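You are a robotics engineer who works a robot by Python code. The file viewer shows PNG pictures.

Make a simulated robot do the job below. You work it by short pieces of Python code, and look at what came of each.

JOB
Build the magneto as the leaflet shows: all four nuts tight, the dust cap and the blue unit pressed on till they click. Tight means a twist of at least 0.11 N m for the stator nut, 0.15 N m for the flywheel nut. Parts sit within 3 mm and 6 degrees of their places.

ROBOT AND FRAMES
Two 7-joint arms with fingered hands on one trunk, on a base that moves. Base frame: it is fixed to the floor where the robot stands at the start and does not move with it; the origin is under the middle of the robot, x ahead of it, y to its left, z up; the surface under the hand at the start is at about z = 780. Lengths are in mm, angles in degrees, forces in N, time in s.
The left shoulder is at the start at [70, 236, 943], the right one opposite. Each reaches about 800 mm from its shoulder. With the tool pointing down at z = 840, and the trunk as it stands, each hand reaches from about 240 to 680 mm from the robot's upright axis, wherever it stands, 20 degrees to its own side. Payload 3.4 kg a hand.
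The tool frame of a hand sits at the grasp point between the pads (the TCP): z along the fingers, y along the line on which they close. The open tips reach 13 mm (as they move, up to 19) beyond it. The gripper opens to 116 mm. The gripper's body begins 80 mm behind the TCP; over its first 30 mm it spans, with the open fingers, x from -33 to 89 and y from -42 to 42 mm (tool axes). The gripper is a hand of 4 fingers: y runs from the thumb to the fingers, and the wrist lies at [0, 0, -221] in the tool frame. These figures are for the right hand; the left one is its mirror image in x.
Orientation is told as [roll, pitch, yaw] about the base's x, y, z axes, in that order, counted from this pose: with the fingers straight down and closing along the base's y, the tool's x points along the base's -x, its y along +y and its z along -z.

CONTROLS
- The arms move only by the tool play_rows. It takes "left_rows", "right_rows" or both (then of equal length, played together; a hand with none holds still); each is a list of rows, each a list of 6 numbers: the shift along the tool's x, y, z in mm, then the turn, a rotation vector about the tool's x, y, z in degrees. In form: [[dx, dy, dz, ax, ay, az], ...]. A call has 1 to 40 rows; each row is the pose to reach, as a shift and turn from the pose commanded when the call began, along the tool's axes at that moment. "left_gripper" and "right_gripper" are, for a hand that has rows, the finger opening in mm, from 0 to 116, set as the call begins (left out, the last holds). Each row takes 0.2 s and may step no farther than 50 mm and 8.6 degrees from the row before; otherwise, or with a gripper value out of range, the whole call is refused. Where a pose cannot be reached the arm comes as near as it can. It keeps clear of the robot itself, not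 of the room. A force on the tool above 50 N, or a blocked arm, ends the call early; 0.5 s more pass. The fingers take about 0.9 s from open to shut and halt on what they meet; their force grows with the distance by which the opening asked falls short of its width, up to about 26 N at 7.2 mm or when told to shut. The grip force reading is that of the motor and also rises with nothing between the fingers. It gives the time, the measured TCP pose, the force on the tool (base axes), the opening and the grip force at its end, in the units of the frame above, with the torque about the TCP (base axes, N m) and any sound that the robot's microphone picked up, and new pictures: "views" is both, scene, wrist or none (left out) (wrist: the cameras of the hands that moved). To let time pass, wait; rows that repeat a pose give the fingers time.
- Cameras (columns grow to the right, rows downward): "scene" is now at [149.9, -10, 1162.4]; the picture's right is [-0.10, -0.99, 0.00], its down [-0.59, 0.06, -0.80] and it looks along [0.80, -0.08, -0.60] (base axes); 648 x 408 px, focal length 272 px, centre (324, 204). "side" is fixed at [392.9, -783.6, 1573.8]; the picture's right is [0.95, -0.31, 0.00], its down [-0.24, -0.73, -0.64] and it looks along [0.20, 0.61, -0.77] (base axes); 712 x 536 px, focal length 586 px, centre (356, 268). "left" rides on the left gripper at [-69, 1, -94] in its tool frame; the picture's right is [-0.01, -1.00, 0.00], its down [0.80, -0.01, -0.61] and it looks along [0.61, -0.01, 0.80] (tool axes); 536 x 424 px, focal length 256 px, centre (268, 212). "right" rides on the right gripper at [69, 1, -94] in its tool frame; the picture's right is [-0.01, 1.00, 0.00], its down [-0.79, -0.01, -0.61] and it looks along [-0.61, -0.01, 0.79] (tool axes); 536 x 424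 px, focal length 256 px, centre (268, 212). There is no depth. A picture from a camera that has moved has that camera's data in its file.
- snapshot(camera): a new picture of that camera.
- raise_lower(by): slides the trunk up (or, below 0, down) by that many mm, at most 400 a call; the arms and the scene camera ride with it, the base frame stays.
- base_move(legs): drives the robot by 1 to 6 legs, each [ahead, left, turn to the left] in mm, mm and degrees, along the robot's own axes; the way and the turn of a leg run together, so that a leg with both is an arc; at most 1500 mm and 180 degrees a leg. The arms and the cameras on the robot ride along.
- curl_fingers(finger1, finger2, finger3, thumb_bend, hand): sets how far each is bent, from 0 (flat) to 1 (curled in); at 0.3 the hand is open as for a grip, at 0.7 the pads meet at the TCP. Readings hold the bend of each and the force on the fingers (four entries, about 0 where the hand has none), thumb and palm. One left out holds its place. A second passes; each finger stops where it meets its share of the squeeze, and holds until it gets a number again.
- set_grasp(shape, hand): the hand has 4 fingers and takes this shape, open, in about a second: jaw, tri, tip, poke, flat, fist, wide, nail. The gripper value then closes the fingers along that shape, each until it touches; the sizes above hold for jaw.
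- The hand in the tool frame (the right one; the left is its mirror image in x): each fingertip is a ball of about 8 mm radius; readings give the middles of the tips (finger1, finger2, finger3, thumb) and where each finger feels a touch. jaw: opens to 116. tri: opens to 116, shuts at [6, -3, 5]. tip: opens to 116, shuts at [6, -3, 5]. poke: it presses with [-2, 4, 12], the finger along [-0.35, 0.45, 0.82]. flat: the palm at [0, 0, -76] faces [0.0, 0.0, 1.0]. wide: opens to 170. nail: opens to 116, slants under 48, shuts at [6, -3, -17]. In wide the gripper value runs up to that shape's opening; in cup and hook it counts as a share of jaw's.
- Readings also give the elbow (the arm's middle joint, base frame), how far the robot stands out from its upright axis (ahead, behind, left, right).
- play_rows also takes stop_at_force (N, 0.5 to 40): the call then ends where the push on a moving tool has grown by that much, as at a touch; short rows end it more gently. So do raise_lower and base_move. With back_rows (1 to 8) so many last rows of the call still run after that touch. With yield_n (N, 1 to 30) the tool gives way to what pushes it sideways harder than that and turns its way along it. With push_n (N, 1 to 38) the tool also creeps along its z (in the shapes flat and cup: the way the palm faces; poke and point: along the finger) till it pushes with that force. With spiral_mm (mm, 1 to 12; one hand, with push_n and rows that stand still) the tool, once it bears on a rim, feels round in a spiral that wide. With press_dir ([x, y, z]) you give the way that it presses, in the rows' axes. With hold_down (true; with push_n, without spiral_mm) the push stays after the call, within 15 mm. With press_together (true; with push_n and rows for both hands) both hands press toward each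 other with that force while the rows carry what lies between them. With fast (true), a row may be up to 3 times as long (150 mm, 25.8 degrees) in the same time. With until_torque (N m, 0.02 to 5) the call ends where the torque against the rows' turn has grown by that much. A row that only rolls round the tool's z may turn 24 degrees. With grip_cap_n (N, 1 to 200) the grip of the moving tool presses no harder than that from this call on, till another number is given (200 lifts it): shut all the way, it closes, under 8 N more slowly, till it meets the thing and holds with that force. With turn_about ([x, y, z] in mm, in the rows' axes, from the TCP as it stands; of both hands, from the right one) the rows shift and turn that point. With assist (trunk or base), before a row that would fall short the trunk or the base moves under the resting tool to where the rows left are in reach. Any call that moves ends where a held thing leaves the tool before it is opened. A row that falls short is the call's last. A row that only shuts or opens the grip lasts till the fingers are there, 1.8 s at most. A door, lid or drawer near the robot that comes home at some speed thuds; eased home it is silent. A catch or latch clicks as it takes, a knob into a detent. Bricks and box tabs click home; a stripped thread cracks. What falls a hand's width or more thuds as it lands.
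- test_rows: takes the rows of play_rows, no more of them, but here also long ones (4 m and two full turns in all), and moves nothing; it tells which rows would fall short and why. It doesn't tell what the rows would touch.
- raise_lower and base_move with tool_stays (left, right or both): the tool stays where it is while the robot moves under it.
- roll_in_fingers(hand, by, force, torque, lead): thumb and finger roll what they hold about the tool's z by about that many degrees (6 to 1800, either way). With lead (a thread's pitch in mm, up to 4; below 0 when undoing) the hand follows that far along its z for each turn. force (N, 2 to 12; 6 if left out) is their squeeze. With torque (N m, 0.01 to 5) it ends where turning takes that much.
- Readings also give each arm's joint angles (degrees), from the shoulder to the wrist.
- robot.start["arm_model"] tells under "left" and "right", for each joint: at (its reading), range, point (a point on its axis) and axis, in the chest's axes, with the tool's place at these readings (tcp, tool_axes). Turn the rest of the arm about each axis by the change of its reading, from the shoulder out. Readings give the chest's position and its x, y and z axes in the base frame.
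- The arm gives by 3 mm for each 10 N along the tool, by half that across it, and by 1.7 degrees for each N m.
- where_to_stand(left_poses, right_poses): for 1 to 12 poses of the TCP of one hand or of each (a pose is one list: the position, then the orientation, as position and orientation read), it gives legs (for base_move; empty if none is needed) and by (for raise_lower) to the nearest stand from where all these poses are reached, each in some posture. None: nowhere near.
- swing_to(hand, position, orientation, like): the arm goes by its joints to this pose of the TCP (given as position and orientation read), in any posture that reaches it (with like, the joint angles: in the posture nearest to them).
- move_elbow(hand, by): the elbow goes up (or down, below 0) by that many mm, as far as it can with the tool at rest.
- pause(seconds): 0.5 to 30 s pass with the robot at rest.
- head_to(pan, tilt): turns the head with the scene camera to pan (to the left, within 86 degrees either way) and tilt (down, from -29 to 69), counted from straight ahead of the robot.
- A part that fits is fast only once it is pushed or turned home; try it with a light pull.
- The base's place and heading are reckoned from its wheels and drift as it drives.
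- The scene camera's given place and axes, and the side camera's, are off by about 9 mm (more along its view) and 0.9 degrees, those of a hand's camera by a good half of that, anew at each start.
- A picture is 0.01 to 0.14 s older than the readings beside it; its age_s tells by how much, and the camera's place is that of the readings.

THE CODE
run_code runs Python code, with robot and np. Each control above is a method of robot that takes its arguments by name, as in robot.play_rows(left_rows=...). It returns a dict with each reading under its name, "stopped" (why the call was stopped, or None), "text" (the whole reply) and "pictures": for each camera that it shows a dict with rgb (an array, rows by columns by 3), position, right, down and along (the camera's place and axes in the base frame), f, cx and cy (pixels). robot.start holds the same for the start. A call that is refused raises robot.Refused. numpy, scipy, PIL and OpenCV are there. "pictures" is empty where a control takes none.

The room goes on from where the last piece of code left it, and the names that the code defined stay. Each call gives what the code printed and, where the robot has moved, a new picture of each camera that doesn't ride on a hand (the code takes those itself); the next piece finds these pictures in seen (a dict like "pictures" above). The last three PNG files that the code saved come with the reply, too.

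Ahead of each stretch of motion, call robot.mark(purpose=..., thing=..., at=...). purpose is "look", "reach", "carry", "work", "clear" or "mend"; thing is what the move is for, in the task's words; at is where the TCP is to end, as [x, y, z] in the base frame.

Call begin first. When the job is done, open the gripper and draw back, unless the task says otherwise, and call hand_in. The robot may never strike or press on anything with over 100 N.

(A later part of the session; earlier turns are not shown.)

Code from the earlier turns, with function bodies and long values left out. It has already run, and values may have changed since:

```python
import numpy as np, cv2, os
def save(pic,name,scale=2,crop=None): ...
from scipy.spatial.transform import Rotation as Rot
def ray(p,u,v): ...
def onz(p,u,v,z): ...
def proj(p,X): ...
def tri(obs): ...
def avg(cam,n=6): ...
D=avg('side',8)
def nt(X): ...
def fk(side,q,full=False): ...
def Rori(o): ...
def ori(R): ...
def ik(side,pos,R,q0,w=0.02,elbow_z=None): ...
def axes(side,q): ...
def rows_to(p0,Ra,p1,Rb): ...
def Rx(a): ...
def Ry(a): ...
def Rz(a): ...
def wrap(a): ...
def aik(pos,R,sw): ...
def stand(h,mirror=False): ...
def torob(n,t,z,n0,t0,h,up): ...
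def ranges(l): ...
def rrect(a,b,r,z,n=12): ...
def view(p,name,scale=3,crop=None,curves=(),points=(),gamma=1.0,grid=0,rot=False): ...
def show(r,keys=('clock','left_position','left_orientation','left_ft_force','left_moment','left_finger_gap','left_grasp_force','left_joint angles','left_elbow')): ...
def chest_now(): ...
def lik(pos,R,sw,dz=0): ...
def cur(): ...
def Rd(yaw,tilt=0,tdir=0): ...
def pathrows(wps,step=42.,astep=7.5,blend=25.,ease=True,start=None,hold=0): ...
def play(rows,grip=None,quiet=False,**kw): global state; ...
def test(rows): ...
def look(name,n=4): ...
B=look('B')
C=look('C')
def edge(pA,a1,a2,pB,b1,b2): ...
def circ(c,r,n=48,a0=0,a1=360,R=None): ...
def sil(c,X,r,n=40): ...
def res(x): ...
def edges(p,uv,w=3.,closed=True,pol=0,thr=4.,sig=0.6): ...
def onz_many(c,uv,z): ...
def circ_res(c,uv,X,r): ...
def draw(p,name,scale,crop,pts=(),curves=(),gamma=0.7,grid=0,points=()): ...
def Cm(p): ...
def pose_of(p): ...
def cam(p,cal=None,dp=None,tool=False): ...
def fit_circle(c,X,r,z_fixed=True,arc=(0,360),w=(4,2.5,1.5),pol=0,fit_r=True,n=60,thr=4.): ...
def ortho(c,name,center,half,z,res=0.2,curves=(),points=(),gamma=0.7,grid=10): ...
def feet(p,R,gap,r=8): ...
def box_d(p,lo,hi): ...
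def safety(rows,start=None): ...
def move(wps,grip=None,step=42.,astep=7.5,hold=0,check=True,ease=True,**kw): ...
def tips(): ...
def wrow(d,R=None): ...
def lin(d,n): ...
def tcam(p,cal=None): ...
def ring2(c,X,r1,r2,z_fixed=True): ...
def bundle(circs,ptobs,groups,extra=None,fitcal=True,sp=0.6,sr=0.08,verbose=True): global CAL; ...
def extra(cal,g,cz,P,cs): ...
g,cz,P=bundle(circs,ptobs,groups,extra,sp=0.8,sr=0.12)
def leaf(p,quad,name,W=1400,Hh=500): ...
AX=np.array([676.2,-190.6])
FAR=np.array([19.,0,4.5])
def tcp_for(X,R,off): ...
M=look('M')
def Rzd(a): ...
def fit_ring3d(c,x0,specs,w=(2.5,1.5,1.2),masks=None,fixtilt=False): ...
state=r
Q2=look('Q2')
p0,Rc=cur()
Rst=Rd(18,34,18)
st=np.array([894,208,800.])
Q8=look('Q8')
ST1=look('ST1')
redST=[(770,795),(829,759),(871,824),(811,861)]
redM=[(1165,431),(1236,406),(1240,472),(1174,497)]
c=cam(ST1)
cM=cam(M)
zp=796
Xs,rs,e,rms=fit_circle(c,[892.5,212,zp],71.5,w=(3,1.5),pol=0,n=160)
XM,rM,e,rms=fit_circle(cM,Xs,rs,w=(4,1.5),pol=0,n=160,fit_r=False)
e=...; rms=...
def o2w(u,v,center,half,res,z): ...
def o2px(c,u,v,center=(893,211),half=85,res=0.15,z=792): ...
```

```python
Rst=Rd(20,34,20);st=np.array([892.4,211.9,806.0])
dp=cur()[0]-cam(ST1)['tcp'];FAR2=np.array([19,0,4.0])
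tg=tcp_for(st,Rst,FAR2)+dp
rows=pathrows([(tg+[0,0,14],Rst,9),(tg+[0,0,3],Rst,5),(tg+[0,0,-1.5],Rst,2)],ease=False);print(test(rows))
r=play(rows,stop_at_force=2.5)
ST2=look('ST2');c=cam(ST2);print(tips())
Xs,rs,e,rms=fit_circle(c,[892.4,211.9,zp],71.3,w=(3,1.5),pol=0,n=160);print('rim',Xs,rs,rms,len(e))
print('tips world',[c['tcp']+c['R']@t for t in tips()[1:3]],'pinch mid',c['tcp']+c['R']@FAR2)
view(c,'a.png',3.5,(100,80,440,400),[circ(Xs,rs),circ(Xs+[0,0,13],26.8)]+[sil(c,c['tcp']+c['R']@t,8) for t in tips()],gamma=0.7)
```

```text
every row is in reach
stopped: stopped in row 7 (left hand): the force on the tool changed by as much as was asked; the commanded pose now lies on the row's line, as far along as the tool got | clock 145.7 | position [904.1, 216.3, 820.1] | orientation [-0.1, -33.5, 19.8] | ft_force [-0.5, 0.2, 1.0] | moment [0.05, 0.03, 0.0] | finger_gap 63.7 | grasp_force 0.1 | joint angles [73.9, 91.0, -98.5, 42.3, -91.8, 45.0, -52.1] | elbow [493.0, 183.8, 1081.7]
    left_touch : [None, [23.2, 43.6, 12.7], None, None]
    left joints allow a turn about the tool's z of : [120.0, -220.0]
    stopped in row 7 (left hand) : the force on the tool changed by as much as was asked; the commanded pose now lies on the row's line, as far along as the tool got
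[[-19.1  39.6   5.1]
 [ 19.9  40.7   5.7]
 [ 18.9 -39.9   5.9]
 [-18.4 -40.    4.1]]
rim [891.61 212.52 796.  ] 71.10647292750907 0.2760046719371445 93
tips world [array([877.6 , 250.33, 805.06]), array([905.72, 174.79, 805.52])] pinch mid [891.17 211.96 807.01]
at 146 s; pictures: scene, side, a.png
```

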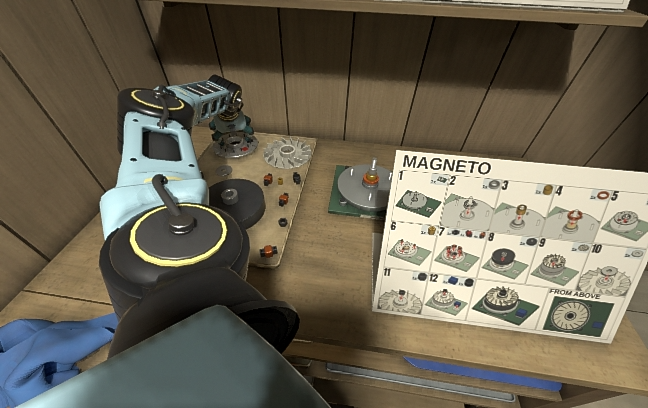

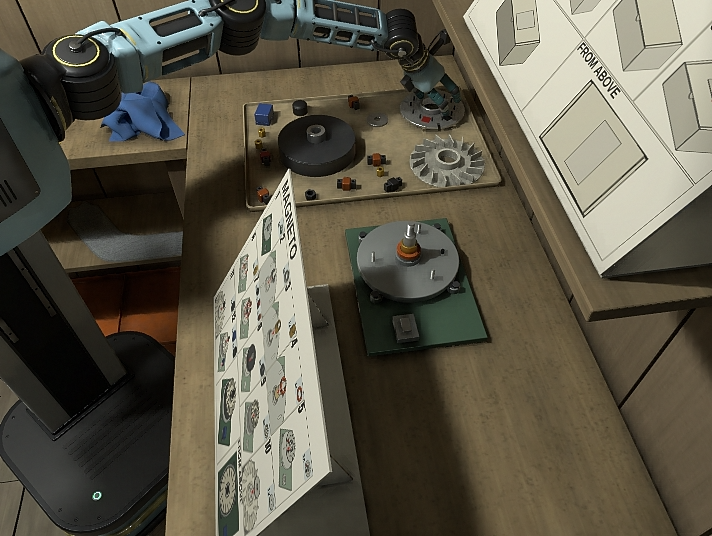

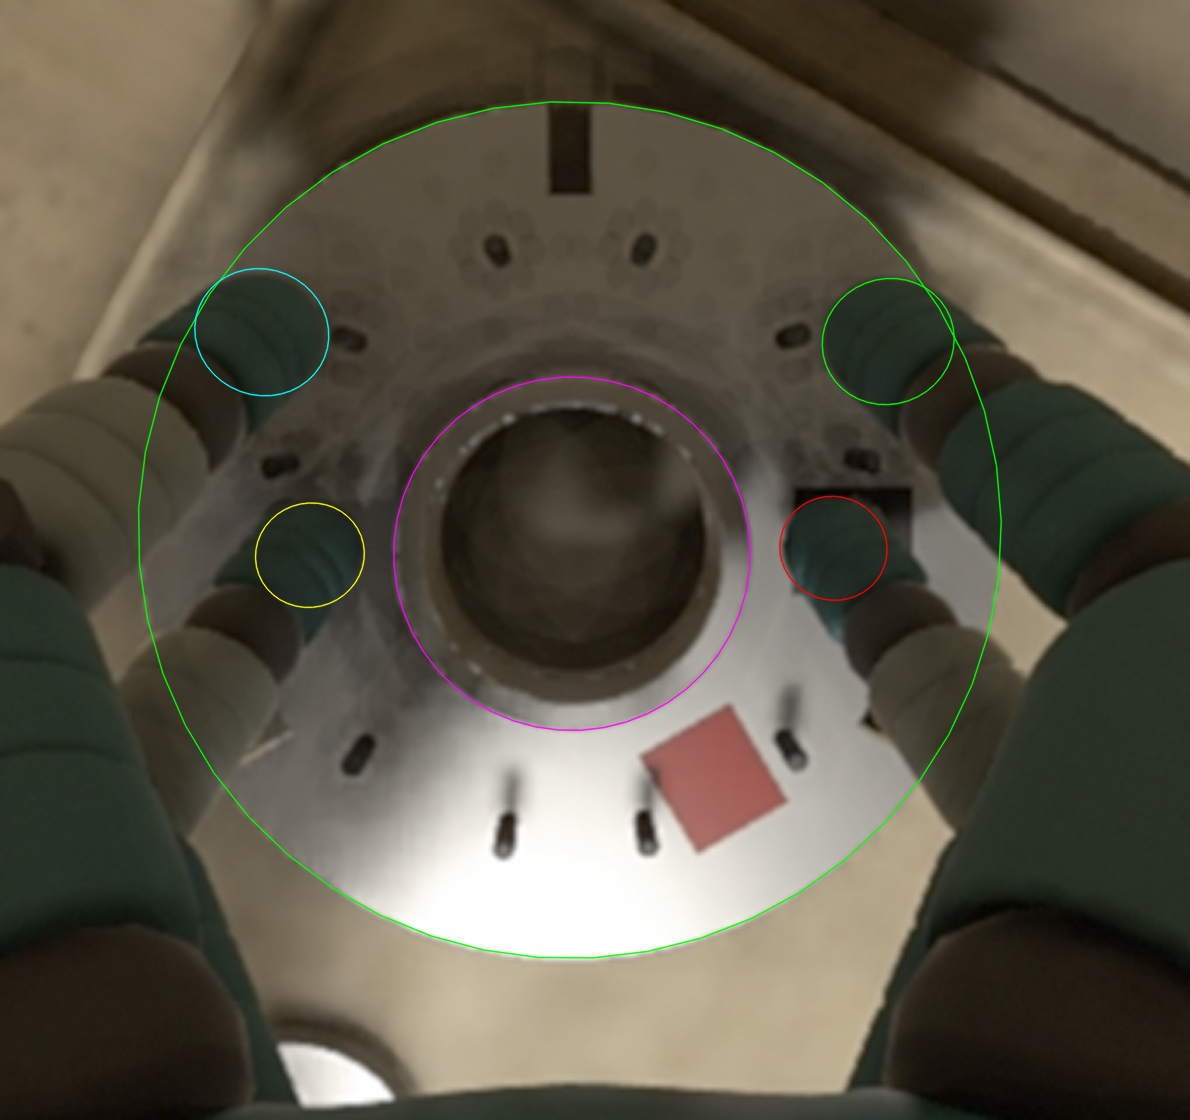

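```python
r=play([[0]*6]*2,grip=36,grip_cap_n=16);print(r['left_finger forces'],tips())
ST3=look('ST3');c=cam(ST3)
Xs,rs,e,rms=fit_circle(c,Xs,71.2,w=(3,1.5),pol=0,n=160);print('rim',Xs,rs,rms,len(e))
Rg=c['R'].copy();offs=Rg.T@(Xs-c['tcp']);print(offs)
robot.mark(purpose='carry',thing='stator',at=tcp_for([*AX,819],Rzd(-89.8)@Rg,offs).tolist())
r=play([wrow([-f*3,0,f*30]) for f in (0.07,0.2,0.4,0.65,0.87,1,1,1)]);print(r['left_finger forces'],tips())
ST4=look('ST4');c=cam(ST4)
Xp=c['tcp']+c['R']@offs
x,cv,pts,rms=fit_ring3d(c,[*Xp,0,0],[(71.2,0,-25,12,0),(71.2,0,28,62,0),(71.2,0,150,250,0),(22.8,13,0,360,0)],w=(4,2,1.2));print(Xp,x,rms)
draw(c,'a.png',3.5,(100,80,440,400),pts,[circ(Xp,71.2,100)],gamma=0.7)
```

```text
stopped: None | clock 147.5 | position [904.4, 215.6, 822.5] | orientation [-0.1, -33.5, 19.9] | ft_force [-0.9, -1.3, 2.6] | moment [0.04, 0.1, 0.05] | finger_gap 39.0 | grasp_force 0.1 | joint angles [73.9, 91.3, -98.4, 42.6, -91.8, 45.1, -52.1] | elbow [490.5, 186.6, 1083.7]
    left_mean force : [-0.23, -0.55, 1.27]
    left_touch : [None, [20.1, 27.3, 7.5], [18.7, -26.5, 6.2], None]
    right_mean force : [-0.02, 0.07, -0.09]
    left joints allow a turn about the tool's z of : [120.0, -220.0]
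[0.1, 7.7, 7.5, 0.2, 0.0, 0.1] [[-19.   26.1   5.1]
 [ 19.5  33.    6.5]
 [ 18.4 -33.4   5.3]
 [-17.6 -26.2   5.1]]
rim [892.32 212.2  796.  ] 71.06666655807578 0.27183507326540396 93
[24.8   0.23 14.73]
stopped: None | clock 149.8 | position [901.8, 216.3, 851.3] | orientation [-0.2, -33.7, 19.9] | ft_force [-0.2, 0.0, -2.5] | moment [0.01, -0.02, -0.04] | finger_gap 38.5 | grasp_force 0.1 | joint angles [76.6, 94.8, -92.9, 47.3, -98.6, 50.4, -51.1] | elbow [485.2, 199.3, 1088.9]
    left_mean force : [-0.48, 0.14, -1.7]
    left_touch : [None, [20.0, 27.5, 5.1], [20.0, -26.8, 5.1], None]
    right_mean force : [0.06, -0.15, -0.24]
    left joints allow a turn about the tool's z of : [120.0, -220.0]
[0.1, 20.2, 20.1, 0.1, 0.0, 0.0] [[-19.   26.1   5.1]
 [ 18.7  31.9   5.8]
 [ 18.7 -32.1   4.8]
 [-17.6 -26.2   5.1]]
[890.25 212.3  825.61] [889.01 212.14 825.52   0.11  -0.45] 0.40235457653837325
at 150 s; pictures: scene, side, a.png
```

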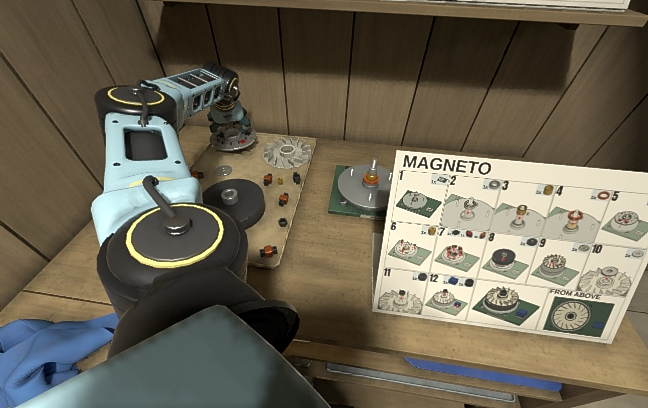

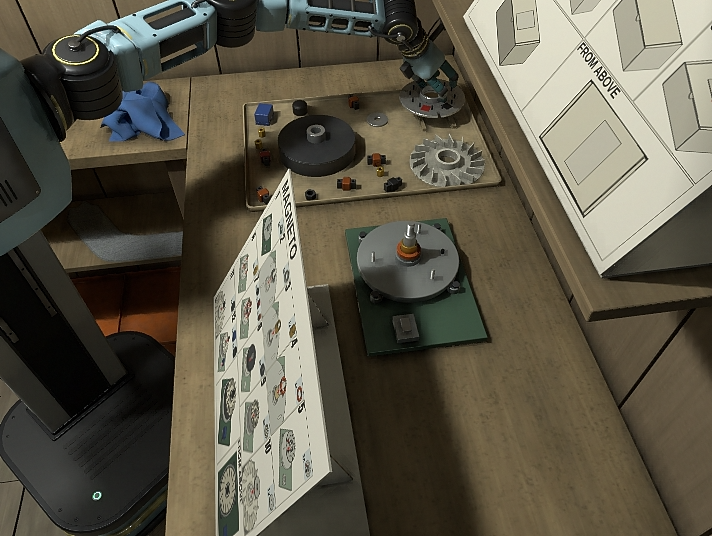

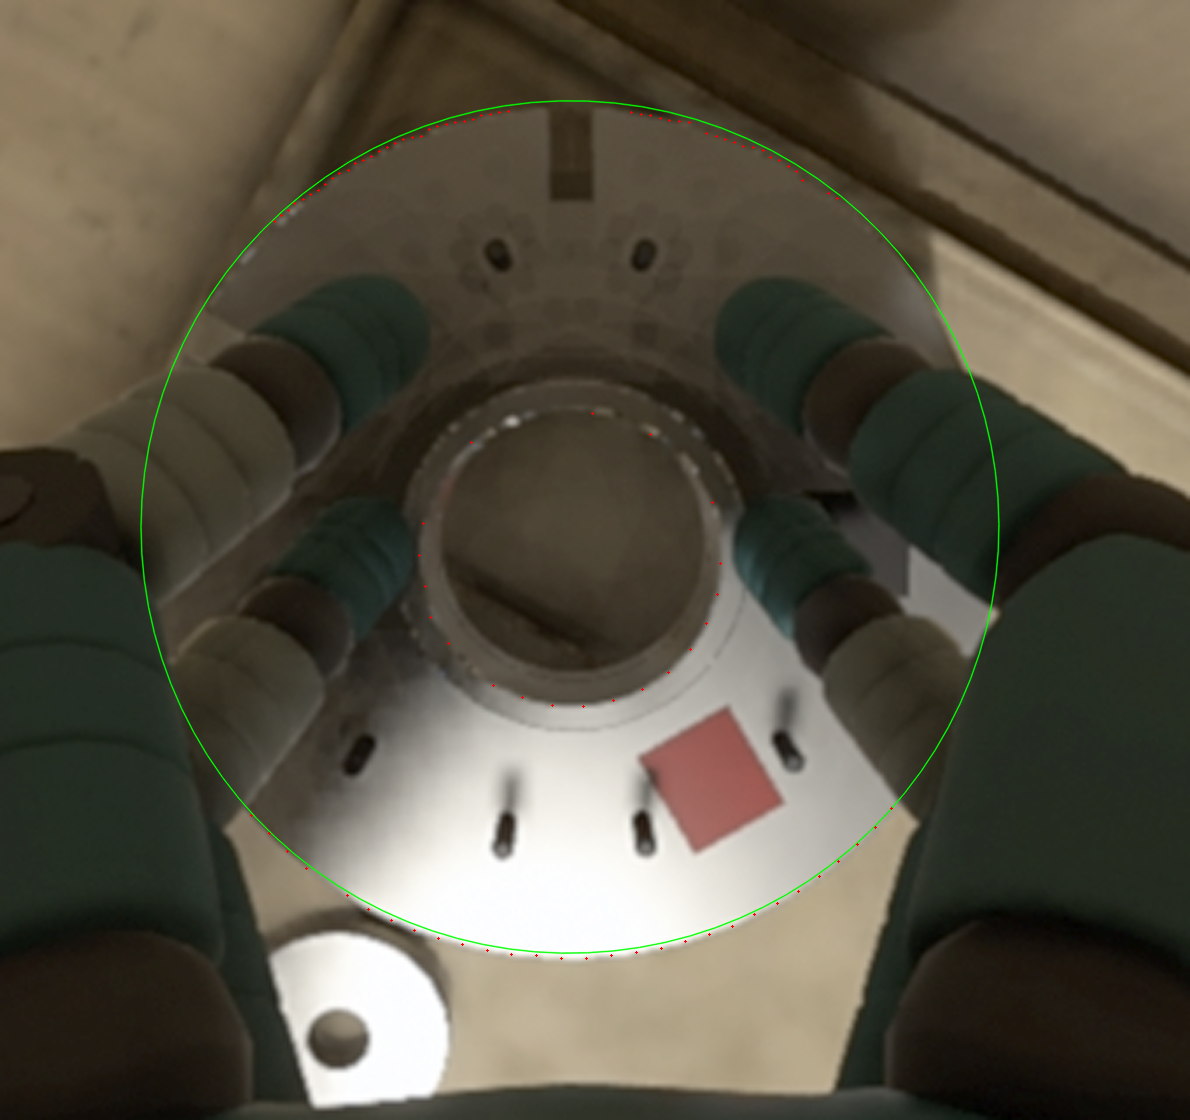

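```python
c=cam(ST4);Rg=c['R'].copy();offs=Rg.T@(x[:3]-c['tcp'])
def hp(X,dy): R=Rzd(dy)@Rg;return (tcp_for(X,R,offs),R)
r=move([hp([830,120,880],-25),hp([710,-100,919],-70),hp([*AX,919],-89.8),hp([*AX,880],-89.8)+(20,)],astep=6,step=35)
ST5=look('ST5');c=cam(ST5)
Xp=c['tcp']+c['R']@offs
def stator_fit(c,Xp,yaw): return fit_ring3d(c,[*Xp,0,0],[(71.2,0,yaw-42,yaw-8,0),(71.2,0,yaw+8,yaw+42,0),(71.2,0,yaw+130,yaw+230,0),(22.8,13,0,360,0)],w=(4,2,1.2))
x,cv,pts,rms=stator_fit(c,Xp,-69.7);print(Xp,x,rms)
draw(c,'a.png',3.5,(100,80,440,400),pts,[circ([*AX,836],20),circ([*AX,897],5.2),circ(P['sR']+[0,0,2],2.5)],gamma=0.7)
```

```text
stopped: None | clock 153.9 | position [682.2, -203.5, 908.2] | orientation [-0.6, -33.8, -69.7] | ft_force [-0.8, -0.1, -2.4] | moment [0.0, -0.04, 0.0] | finger_gap 37.9 | grasp_force 0.1 | joint angles [75.5, 90.9, -75.1, 99.5, -87.6, 56.5, -93.3] | elbow [492.3, 184.0, 1091.4]
    left_touch : [None, [19.3, 27.4, 5.0], [20.1, -26.7, 5.1], None]
    left joints allow a turn about the tool's z of : [70.0, -260.0]
[ 677.67 -190.44  881.66] [ 676.94 -189.38  881.4    -2.06   -0.45] 0.3161318213519199
at 154 s; pictures: scene, side, a.png
```

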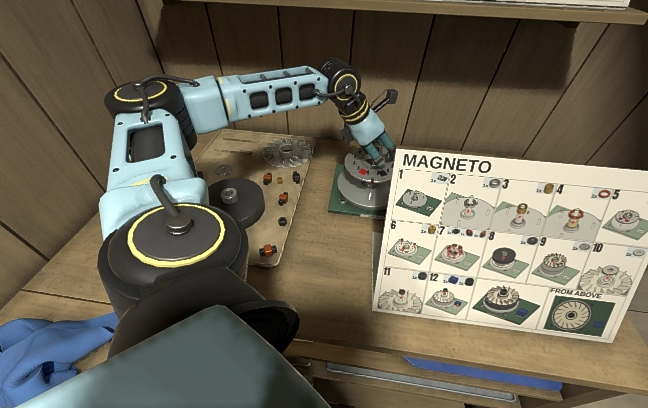

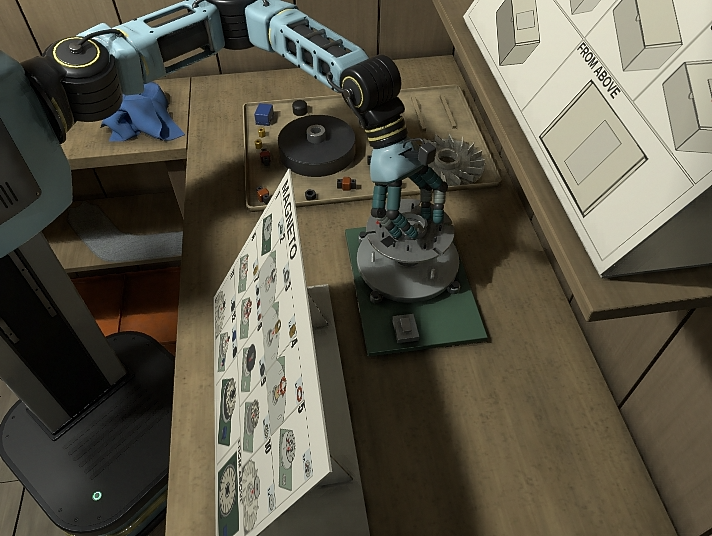

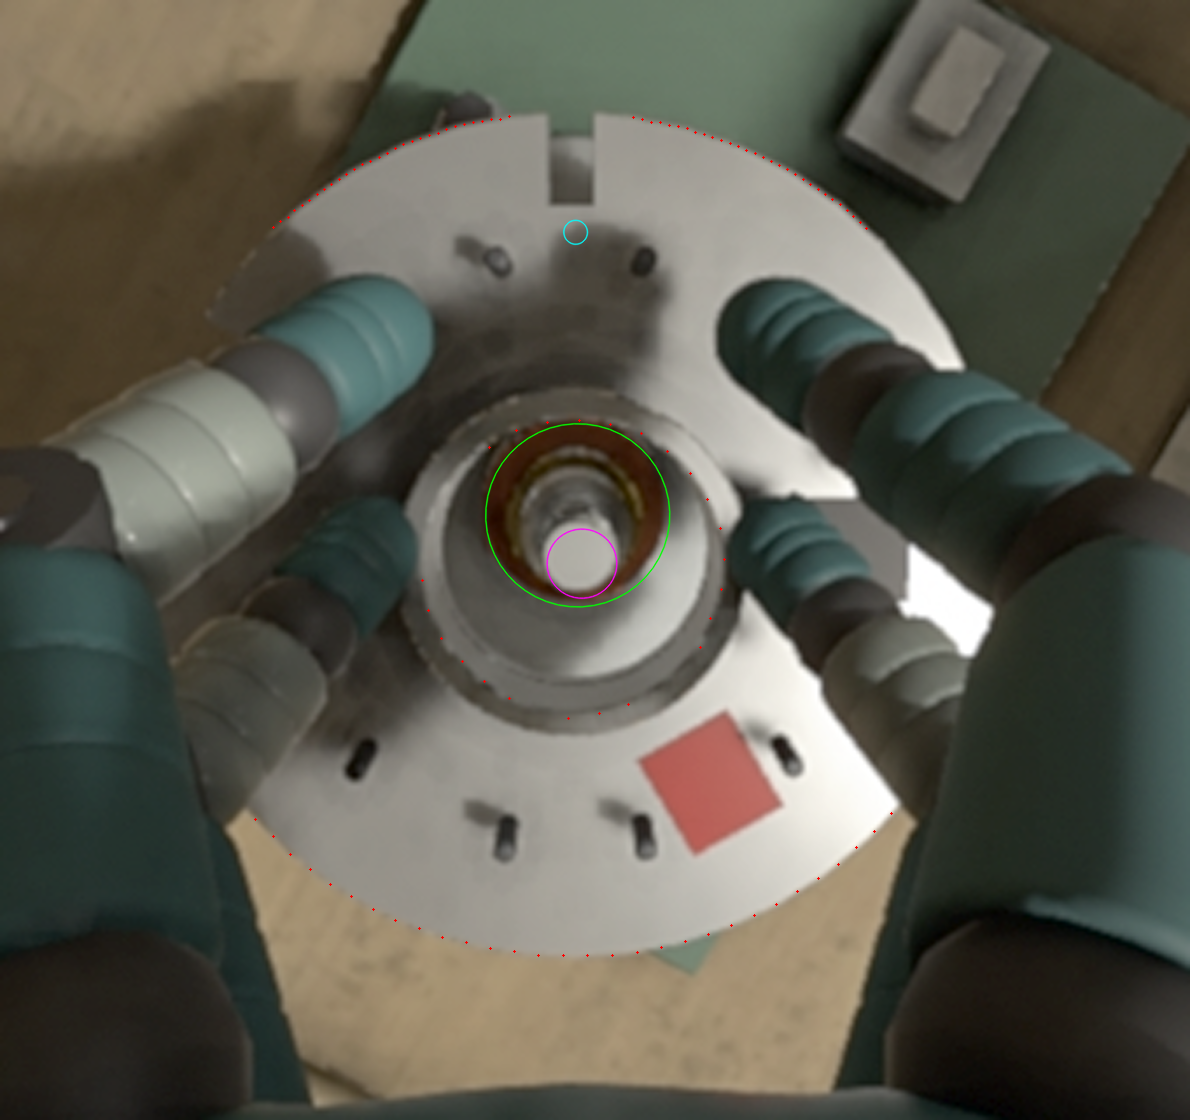

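```python
def regrasp(c,x):
    Rt=Rot.from_rotvec(np.radians([x[3],x[4],0])).as_matrix();return Rt.T@c['R'],c['R'].T@(x[:3]-c['tcp'])
Rl,offs=regrasp(c,x);dp=cur()[0]-c['tcp']
r=move([(tcp_for([AX[0]-0.3,AX[1],846],Rl,offs)+dp,Rl,10)],stop_at_force=5)
ST6=look('ST6');c=cam(ST6)
x,cv,pts,rms=stator_fit(c,c['tcp']+c['R']@offs,-69.7);print(x,rms)
Xr,rr,e,rms=fit_circle(c,[*AX,836],20,w=(3,1.5),pol=0);print('ring',Xr,rr,rms,len(e))
Xt,rt,e,rms=fit_circle(c,[*AX,897],5.2,w=(4,1.5),pol=-1);print('top',Xt,rt,rms,len(e))
draw(c,'a.png',3.5,(100,80,440,400),pts,[circ(Xr,rr),circ(Xt,rt),circ(P['sR']+[0,0,2],2.5)],gamma=0.7)
view(c,'b.png',14,(240,100,290,160),gamma=0.7,grid=5)
```

```text
stopped: None | clock 155.8 | position [679.6, -205.7, 871.1] | orientation [0.0, -32.0, -70.0] | ft_force [-0.7, -0.3, -2.4] | moment [-0.01, 0.02, 0.01] | finger_gap 37.9 | grasp_force 0.0 | joint angles [72.3, 89.1, -77.2, 98.4, -89.7, 53.3, -92.6] | elbow [494.8, 173.2, 1085.7]
    left_touch : [None, [19.5, 26.9, 4.6], [19.5, -27.3, 4.7], None]
    left joints allow a turn about the tool's z of : [80.0, -260.0]
[ 675.31 -190.9   845.11   -0.56   -0.12] 0.43042893764503326
ring [ 676.98 -192.22  836.  ] 19.936327654426968 0.3711717055535996 32
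top [ 676.49 -191.8   897.  ] 5.366767303344462 0.3688622733426505 14
at 156 s; pictures: scene, side, a.png, b.png
```

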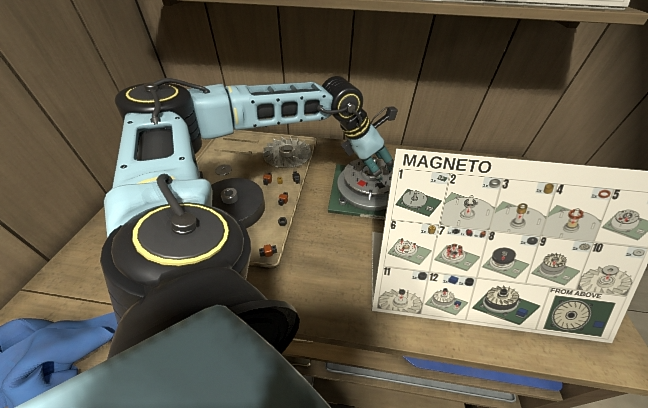

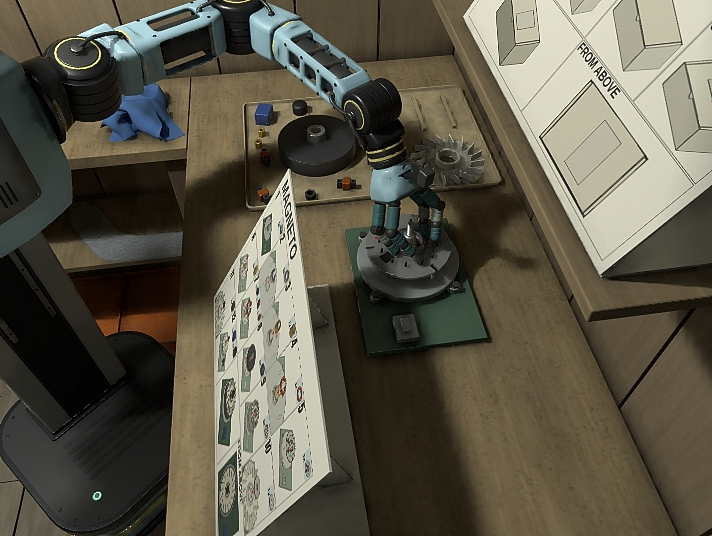

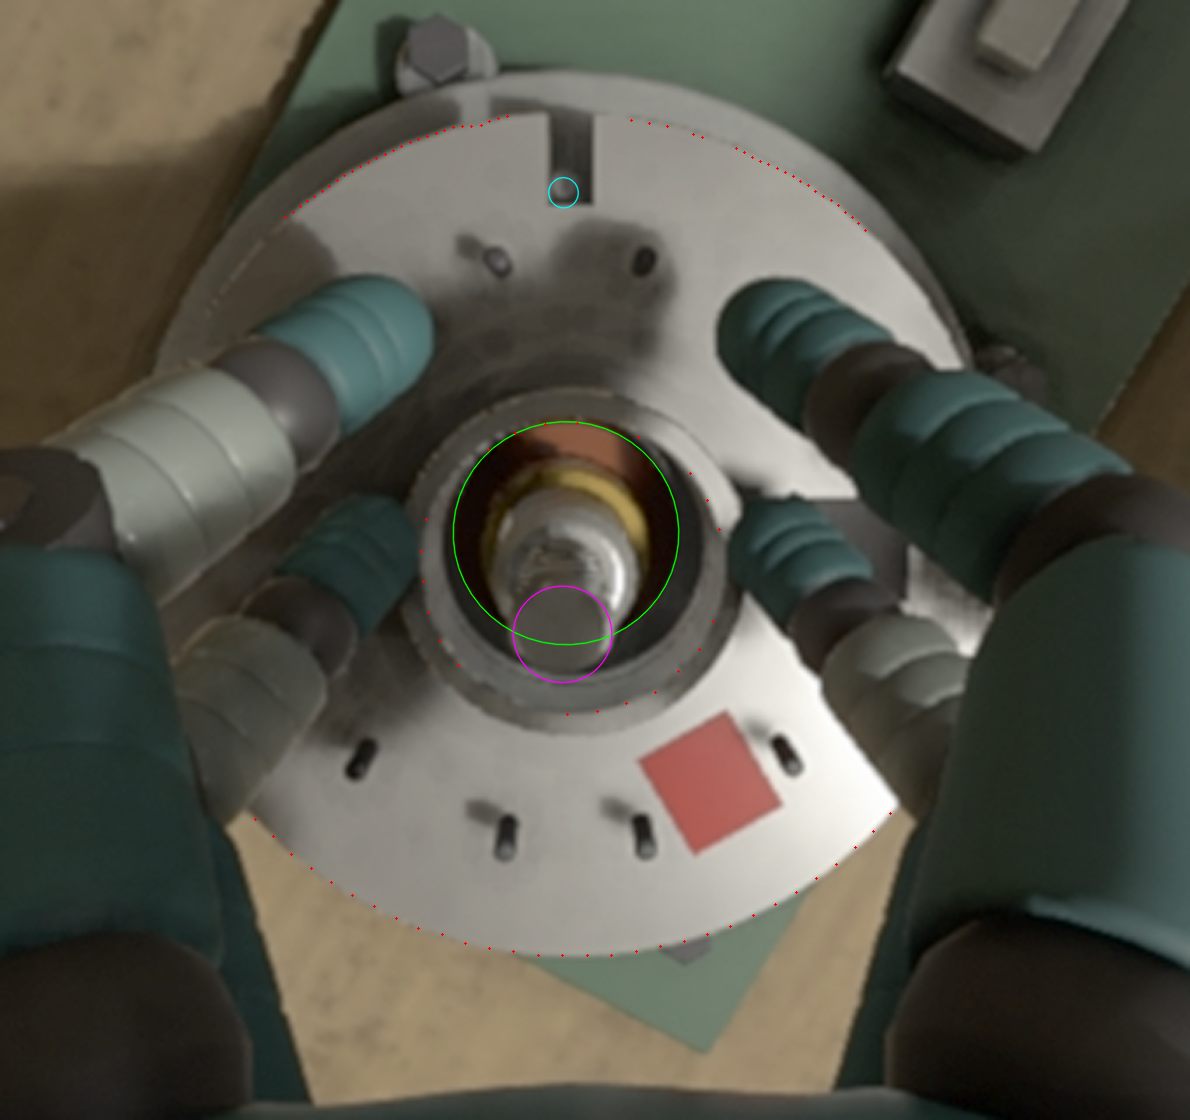

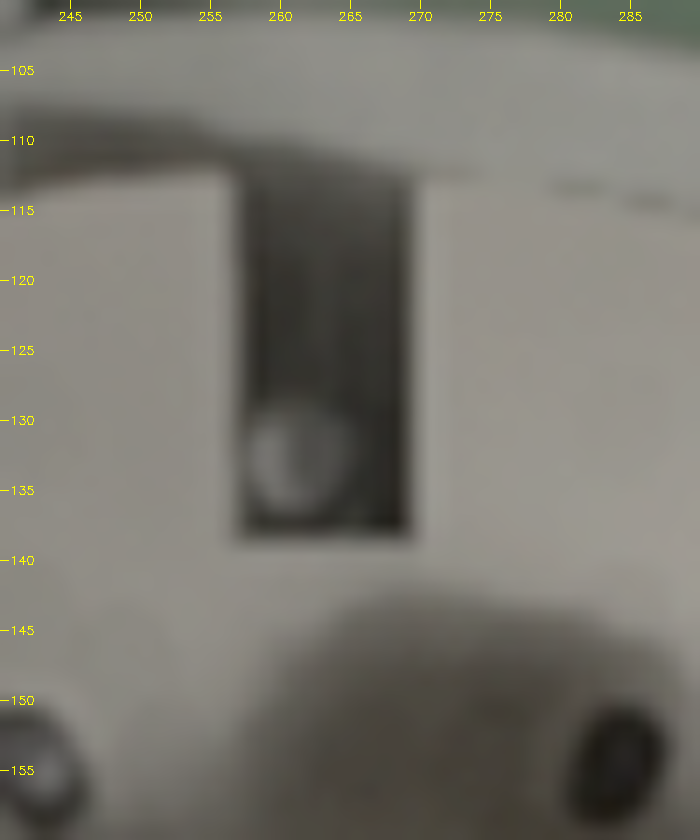

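```python
sR=onz(c,261.1,132.7,837);sl=onz(c,263.4,125,x[2]);ctr=np.array([676.6,-191.9])
a1=np.degrees(np.arctan2(*(sR[:2]-ctr)[::-1]));a2=np.degrees(np.arctan2(*(sl[:2]-x[:2])[::-1]));print(sR,np.linalg.norm(sR[:2]-ctr),a1,a2)
Rl,offs=regrasp(c,x);Rl=Rzd(a1-a2)@Rl
Rcmd=cur()[1]@(c['R'].T@Rl);dp=cur()[0]-c['tcp']
rows=pathrows([(tcp_for([*ctr,844.5],Rl,offs)+dp,Rcmd,1.0),(tcp_for([*ctr,838],Rl,offs)+dp,Rcmd,1.6),(tcp_for([*ctr,822],Rl,offs)+dp,Rcmd,3),(tcp_for([*ctr,814],Rl,offs)+dp,Rcmd,2)],ease=False)
r=play(rows,stop_at_force=7)
ST7=look('ST7');c=cam(ST7)
x,cv,pts,rms=stator_fit(c,c['tcp']+c['R']@offs,-69.7);print(x,rms)
draw(c,'a.png',3.5,(100,50,440,400),pts,[],gamma=0.7)
```

```text
[ 697.87 -248.7   837.  ] 60.65033463986376 -69.47486775550367 -69.9837816735474
stopped: None | clock 159.3 | position [681.0, -206.7, 842.5] | orientation [0.1, -31.5, -69.5] | ft_force [0.9, -1.3, 5.5] | moment [0.01, 0.09, 0.0] | finger_gap 37.9 | grasp_force 0.0 | joint angles [69.5, 87.7, -78.7, 96.9, -90.9, 49.4, -92.1] | elbow [499.5, 170.0, 1082.2]
    left_touch : [None, [19.9, 26.7, 5.0], [20.4, -26.8, 5.8], None]
    left joints allow a turn about the tool's z of : [80.0, -260.0]
[ 676.35 -191.99  816.46   -0.52   -0.38] 0.29442168144479147
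at 159 s; pictures: scene, side, a.png
```

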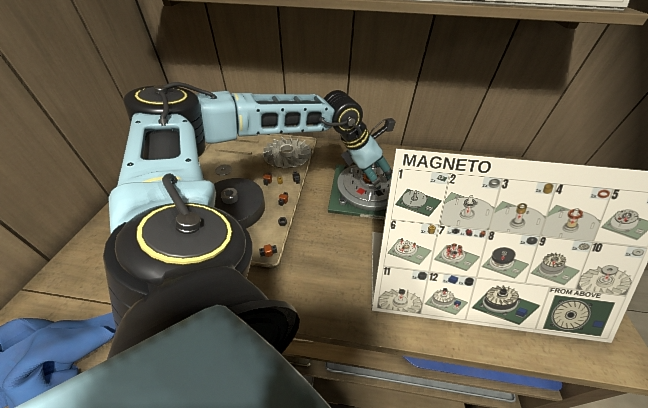

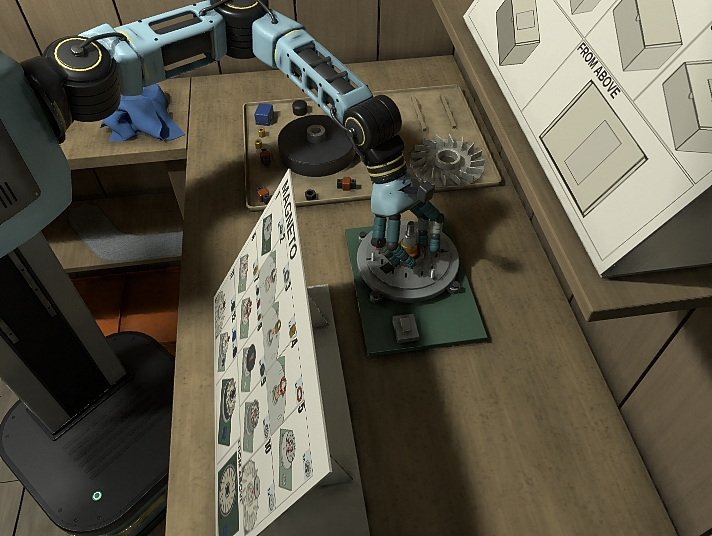

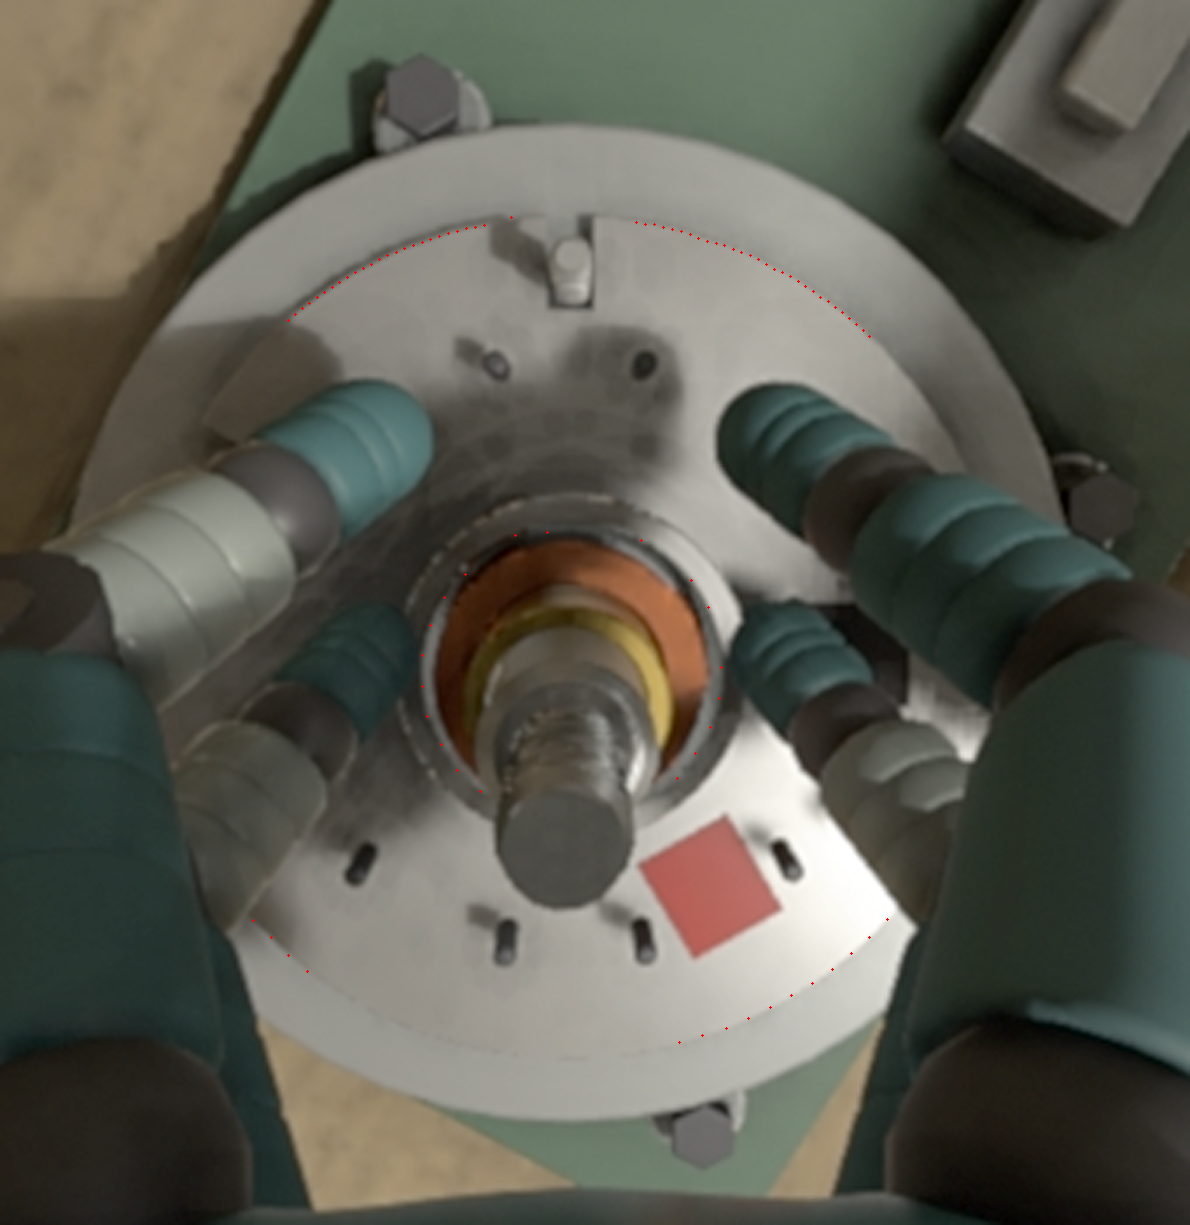

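```python
p0,Rc=cur()
robot.mark(purpose='clear',thing='stator',at=[p0[0],p0[1],930])
r=play([wrow([0,0,1.5])],grip=60,quiet=True)
r=move([(p0+[0,0,22],Rc,20),(p0+[0,0,88],Rc)])
ST8=look('ST8');c=cam(ST8)
view(c,'a.png',4,(110,60,420,330),gamma=0.8)
view(cam(Q2),'b.png',16,(305,195,350,245),gamma=0.8)
ortho(cam(B),'c.png',(714,52),65,799,0.14,grid=10)
```

```text
stopped: None | clock 161.6 | position [679.5, -203.9, 929.6] | orientation [0.1, -31.3, -69.6] | ft_force [0.5, 0.8, -1.7] | moment [-0.04, -0.01, -0.01] | finger_gap 56.0 | grasp_force 0.1 | joint angles [75.7, 88.7, -70.1, 98.2, -88.9, 64.1, -91.5] | elbow [497.1, 174.1, 1090.5]
    left_touch : [None, [20.1, 26.0, 2.7], [20.0, -27.8, 3.7], None]
    left joints allow a turn about the tool's z of : [80.0, -260.0]
at 162 s; pictures: scene, side, a.png, b.png, c.png
```

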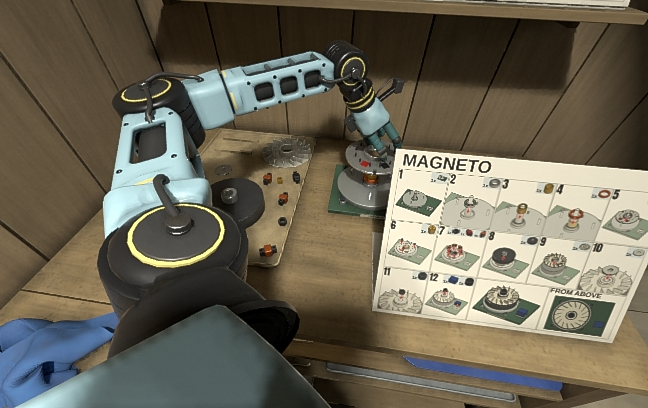

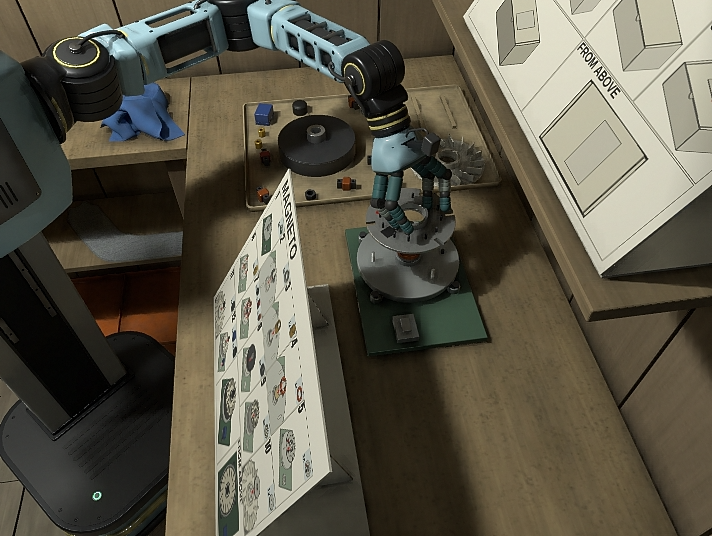

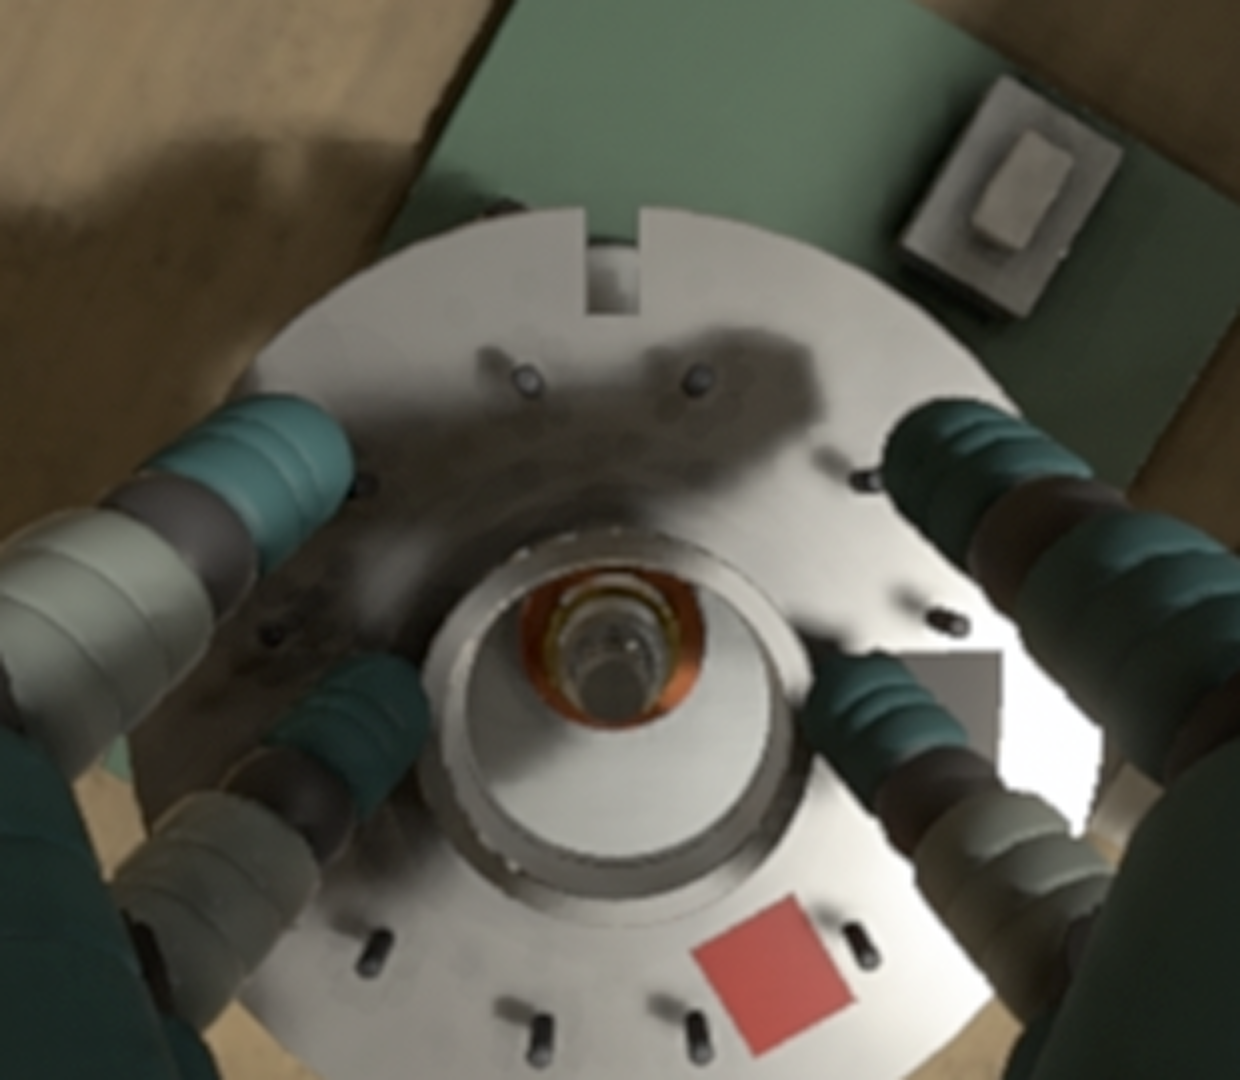

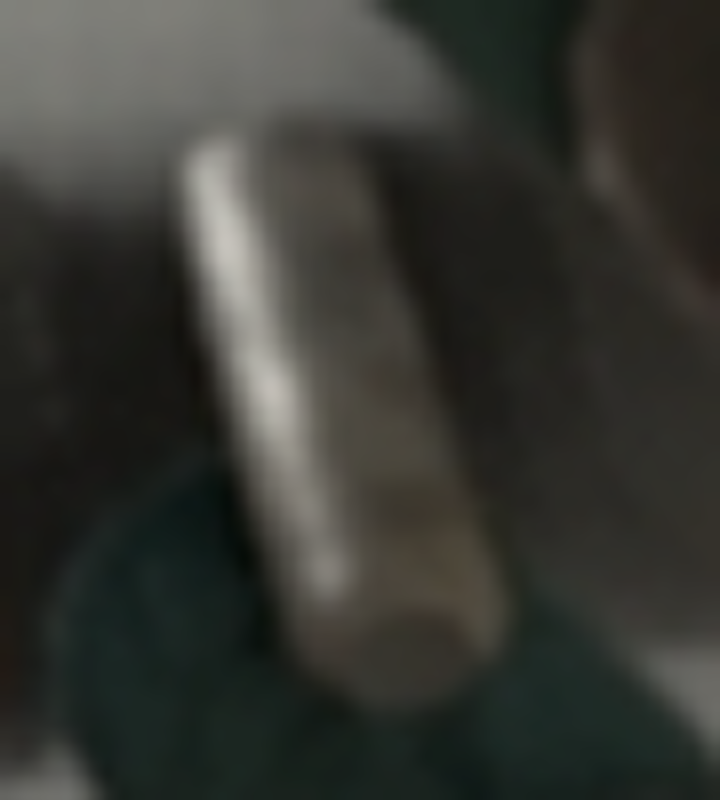

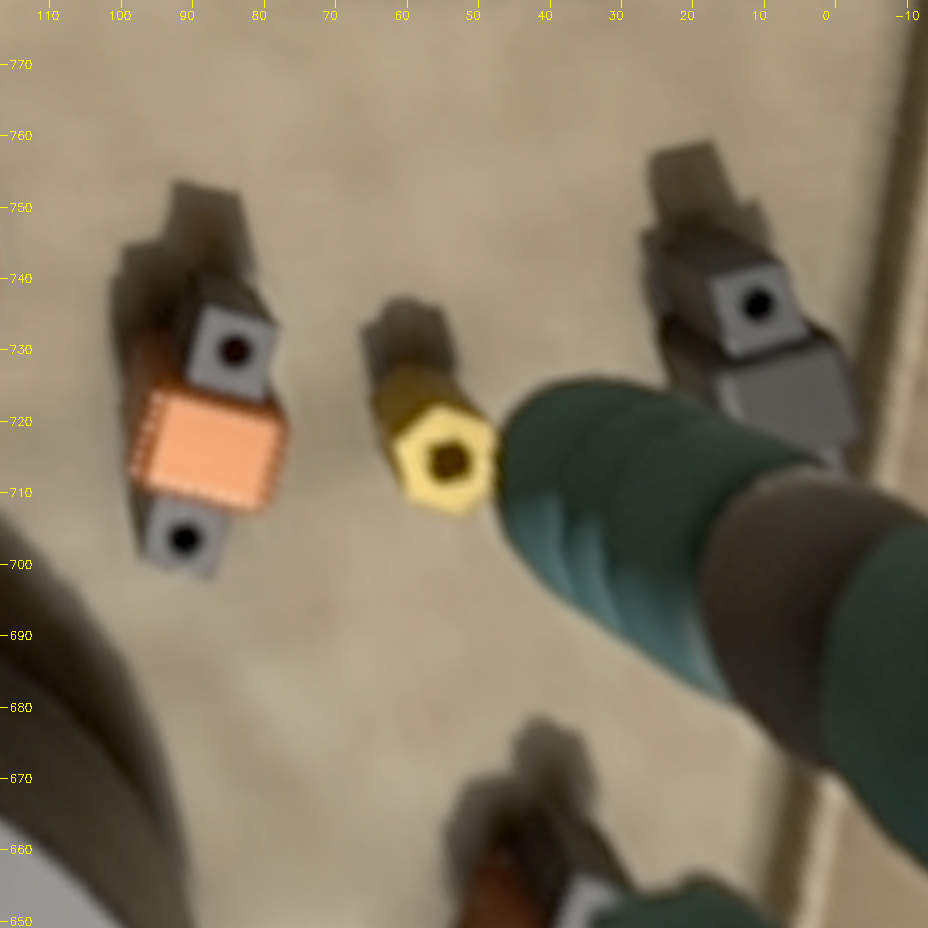

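```python
print(state['left_finger forces'],tips(),state['left_bend'])
robot.mark(purpose='mend',thing='stator',at=[681,-206.7,842.5])
r=play([[0]*6]*2,grip=38);print(r['left_finger forces'],tips())
ST9=look('ST9');c=cam(ST9)
x,cv,pts,rms=stator_fit(c,c['tcp']+c['R']@offs,-69.7);print(x,rms,c['R'].T@(x[:3]-c['tcp']),offs)
draw(c,'a.png',3.5,(100,80,440,400),pts,[circ([*AX,836],20),circ([*AX,897],5.2)],gamma=0.7)
```

```text
[0.0, 6.4, 6.3, 0.1, 0.0, 0.0] [[-19.3  38.4   4.5]
 [ 18.4  32.3   4.2]
 [ 18.9 -31.9   3.9]
 [-17.9 -38.4   4.8]] [0.5, 0.54, 0.53, 0.49]
stopped: None | clock 162.8 | position [679.0, -204.0, 930.1] | orientation [0.1, -31.3, -69.6] | ft_force [0.0, -0.4, -0.7] | moment [0.0, -0.02, 0.01] | finger_gap 36.8 | grasp_force 0.2 | joint angles [75.8, 88.6, -70.1, 98.1, -88.9, 64.2, -91.5] | elbow [497.1, 174.1, 1090.5]
    left_mean force : [-0.06, 0.1, -0.79]
    right_mean force : [-0.01, 0.03, -0.03]
    left joints allow a turn about the tool's z of : [80.0, -260.0]
[0.0, 0.1, 0.0, 0.0, 0.0, 0.0] [[-18.9  26.2   4.8]
 [ 19.1  26.    4.2]
 [ 19.2 -27.3   4.5]
 [-18.4 -26.9   4.8]]
[ 673.53 -191.1   904.57  -10.31    6.78] 0.393412488569457 [26.26 -0.87 13.42] [27.33  0.46 13.63]
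at 163 s; pictures: scene, side, a.png
```

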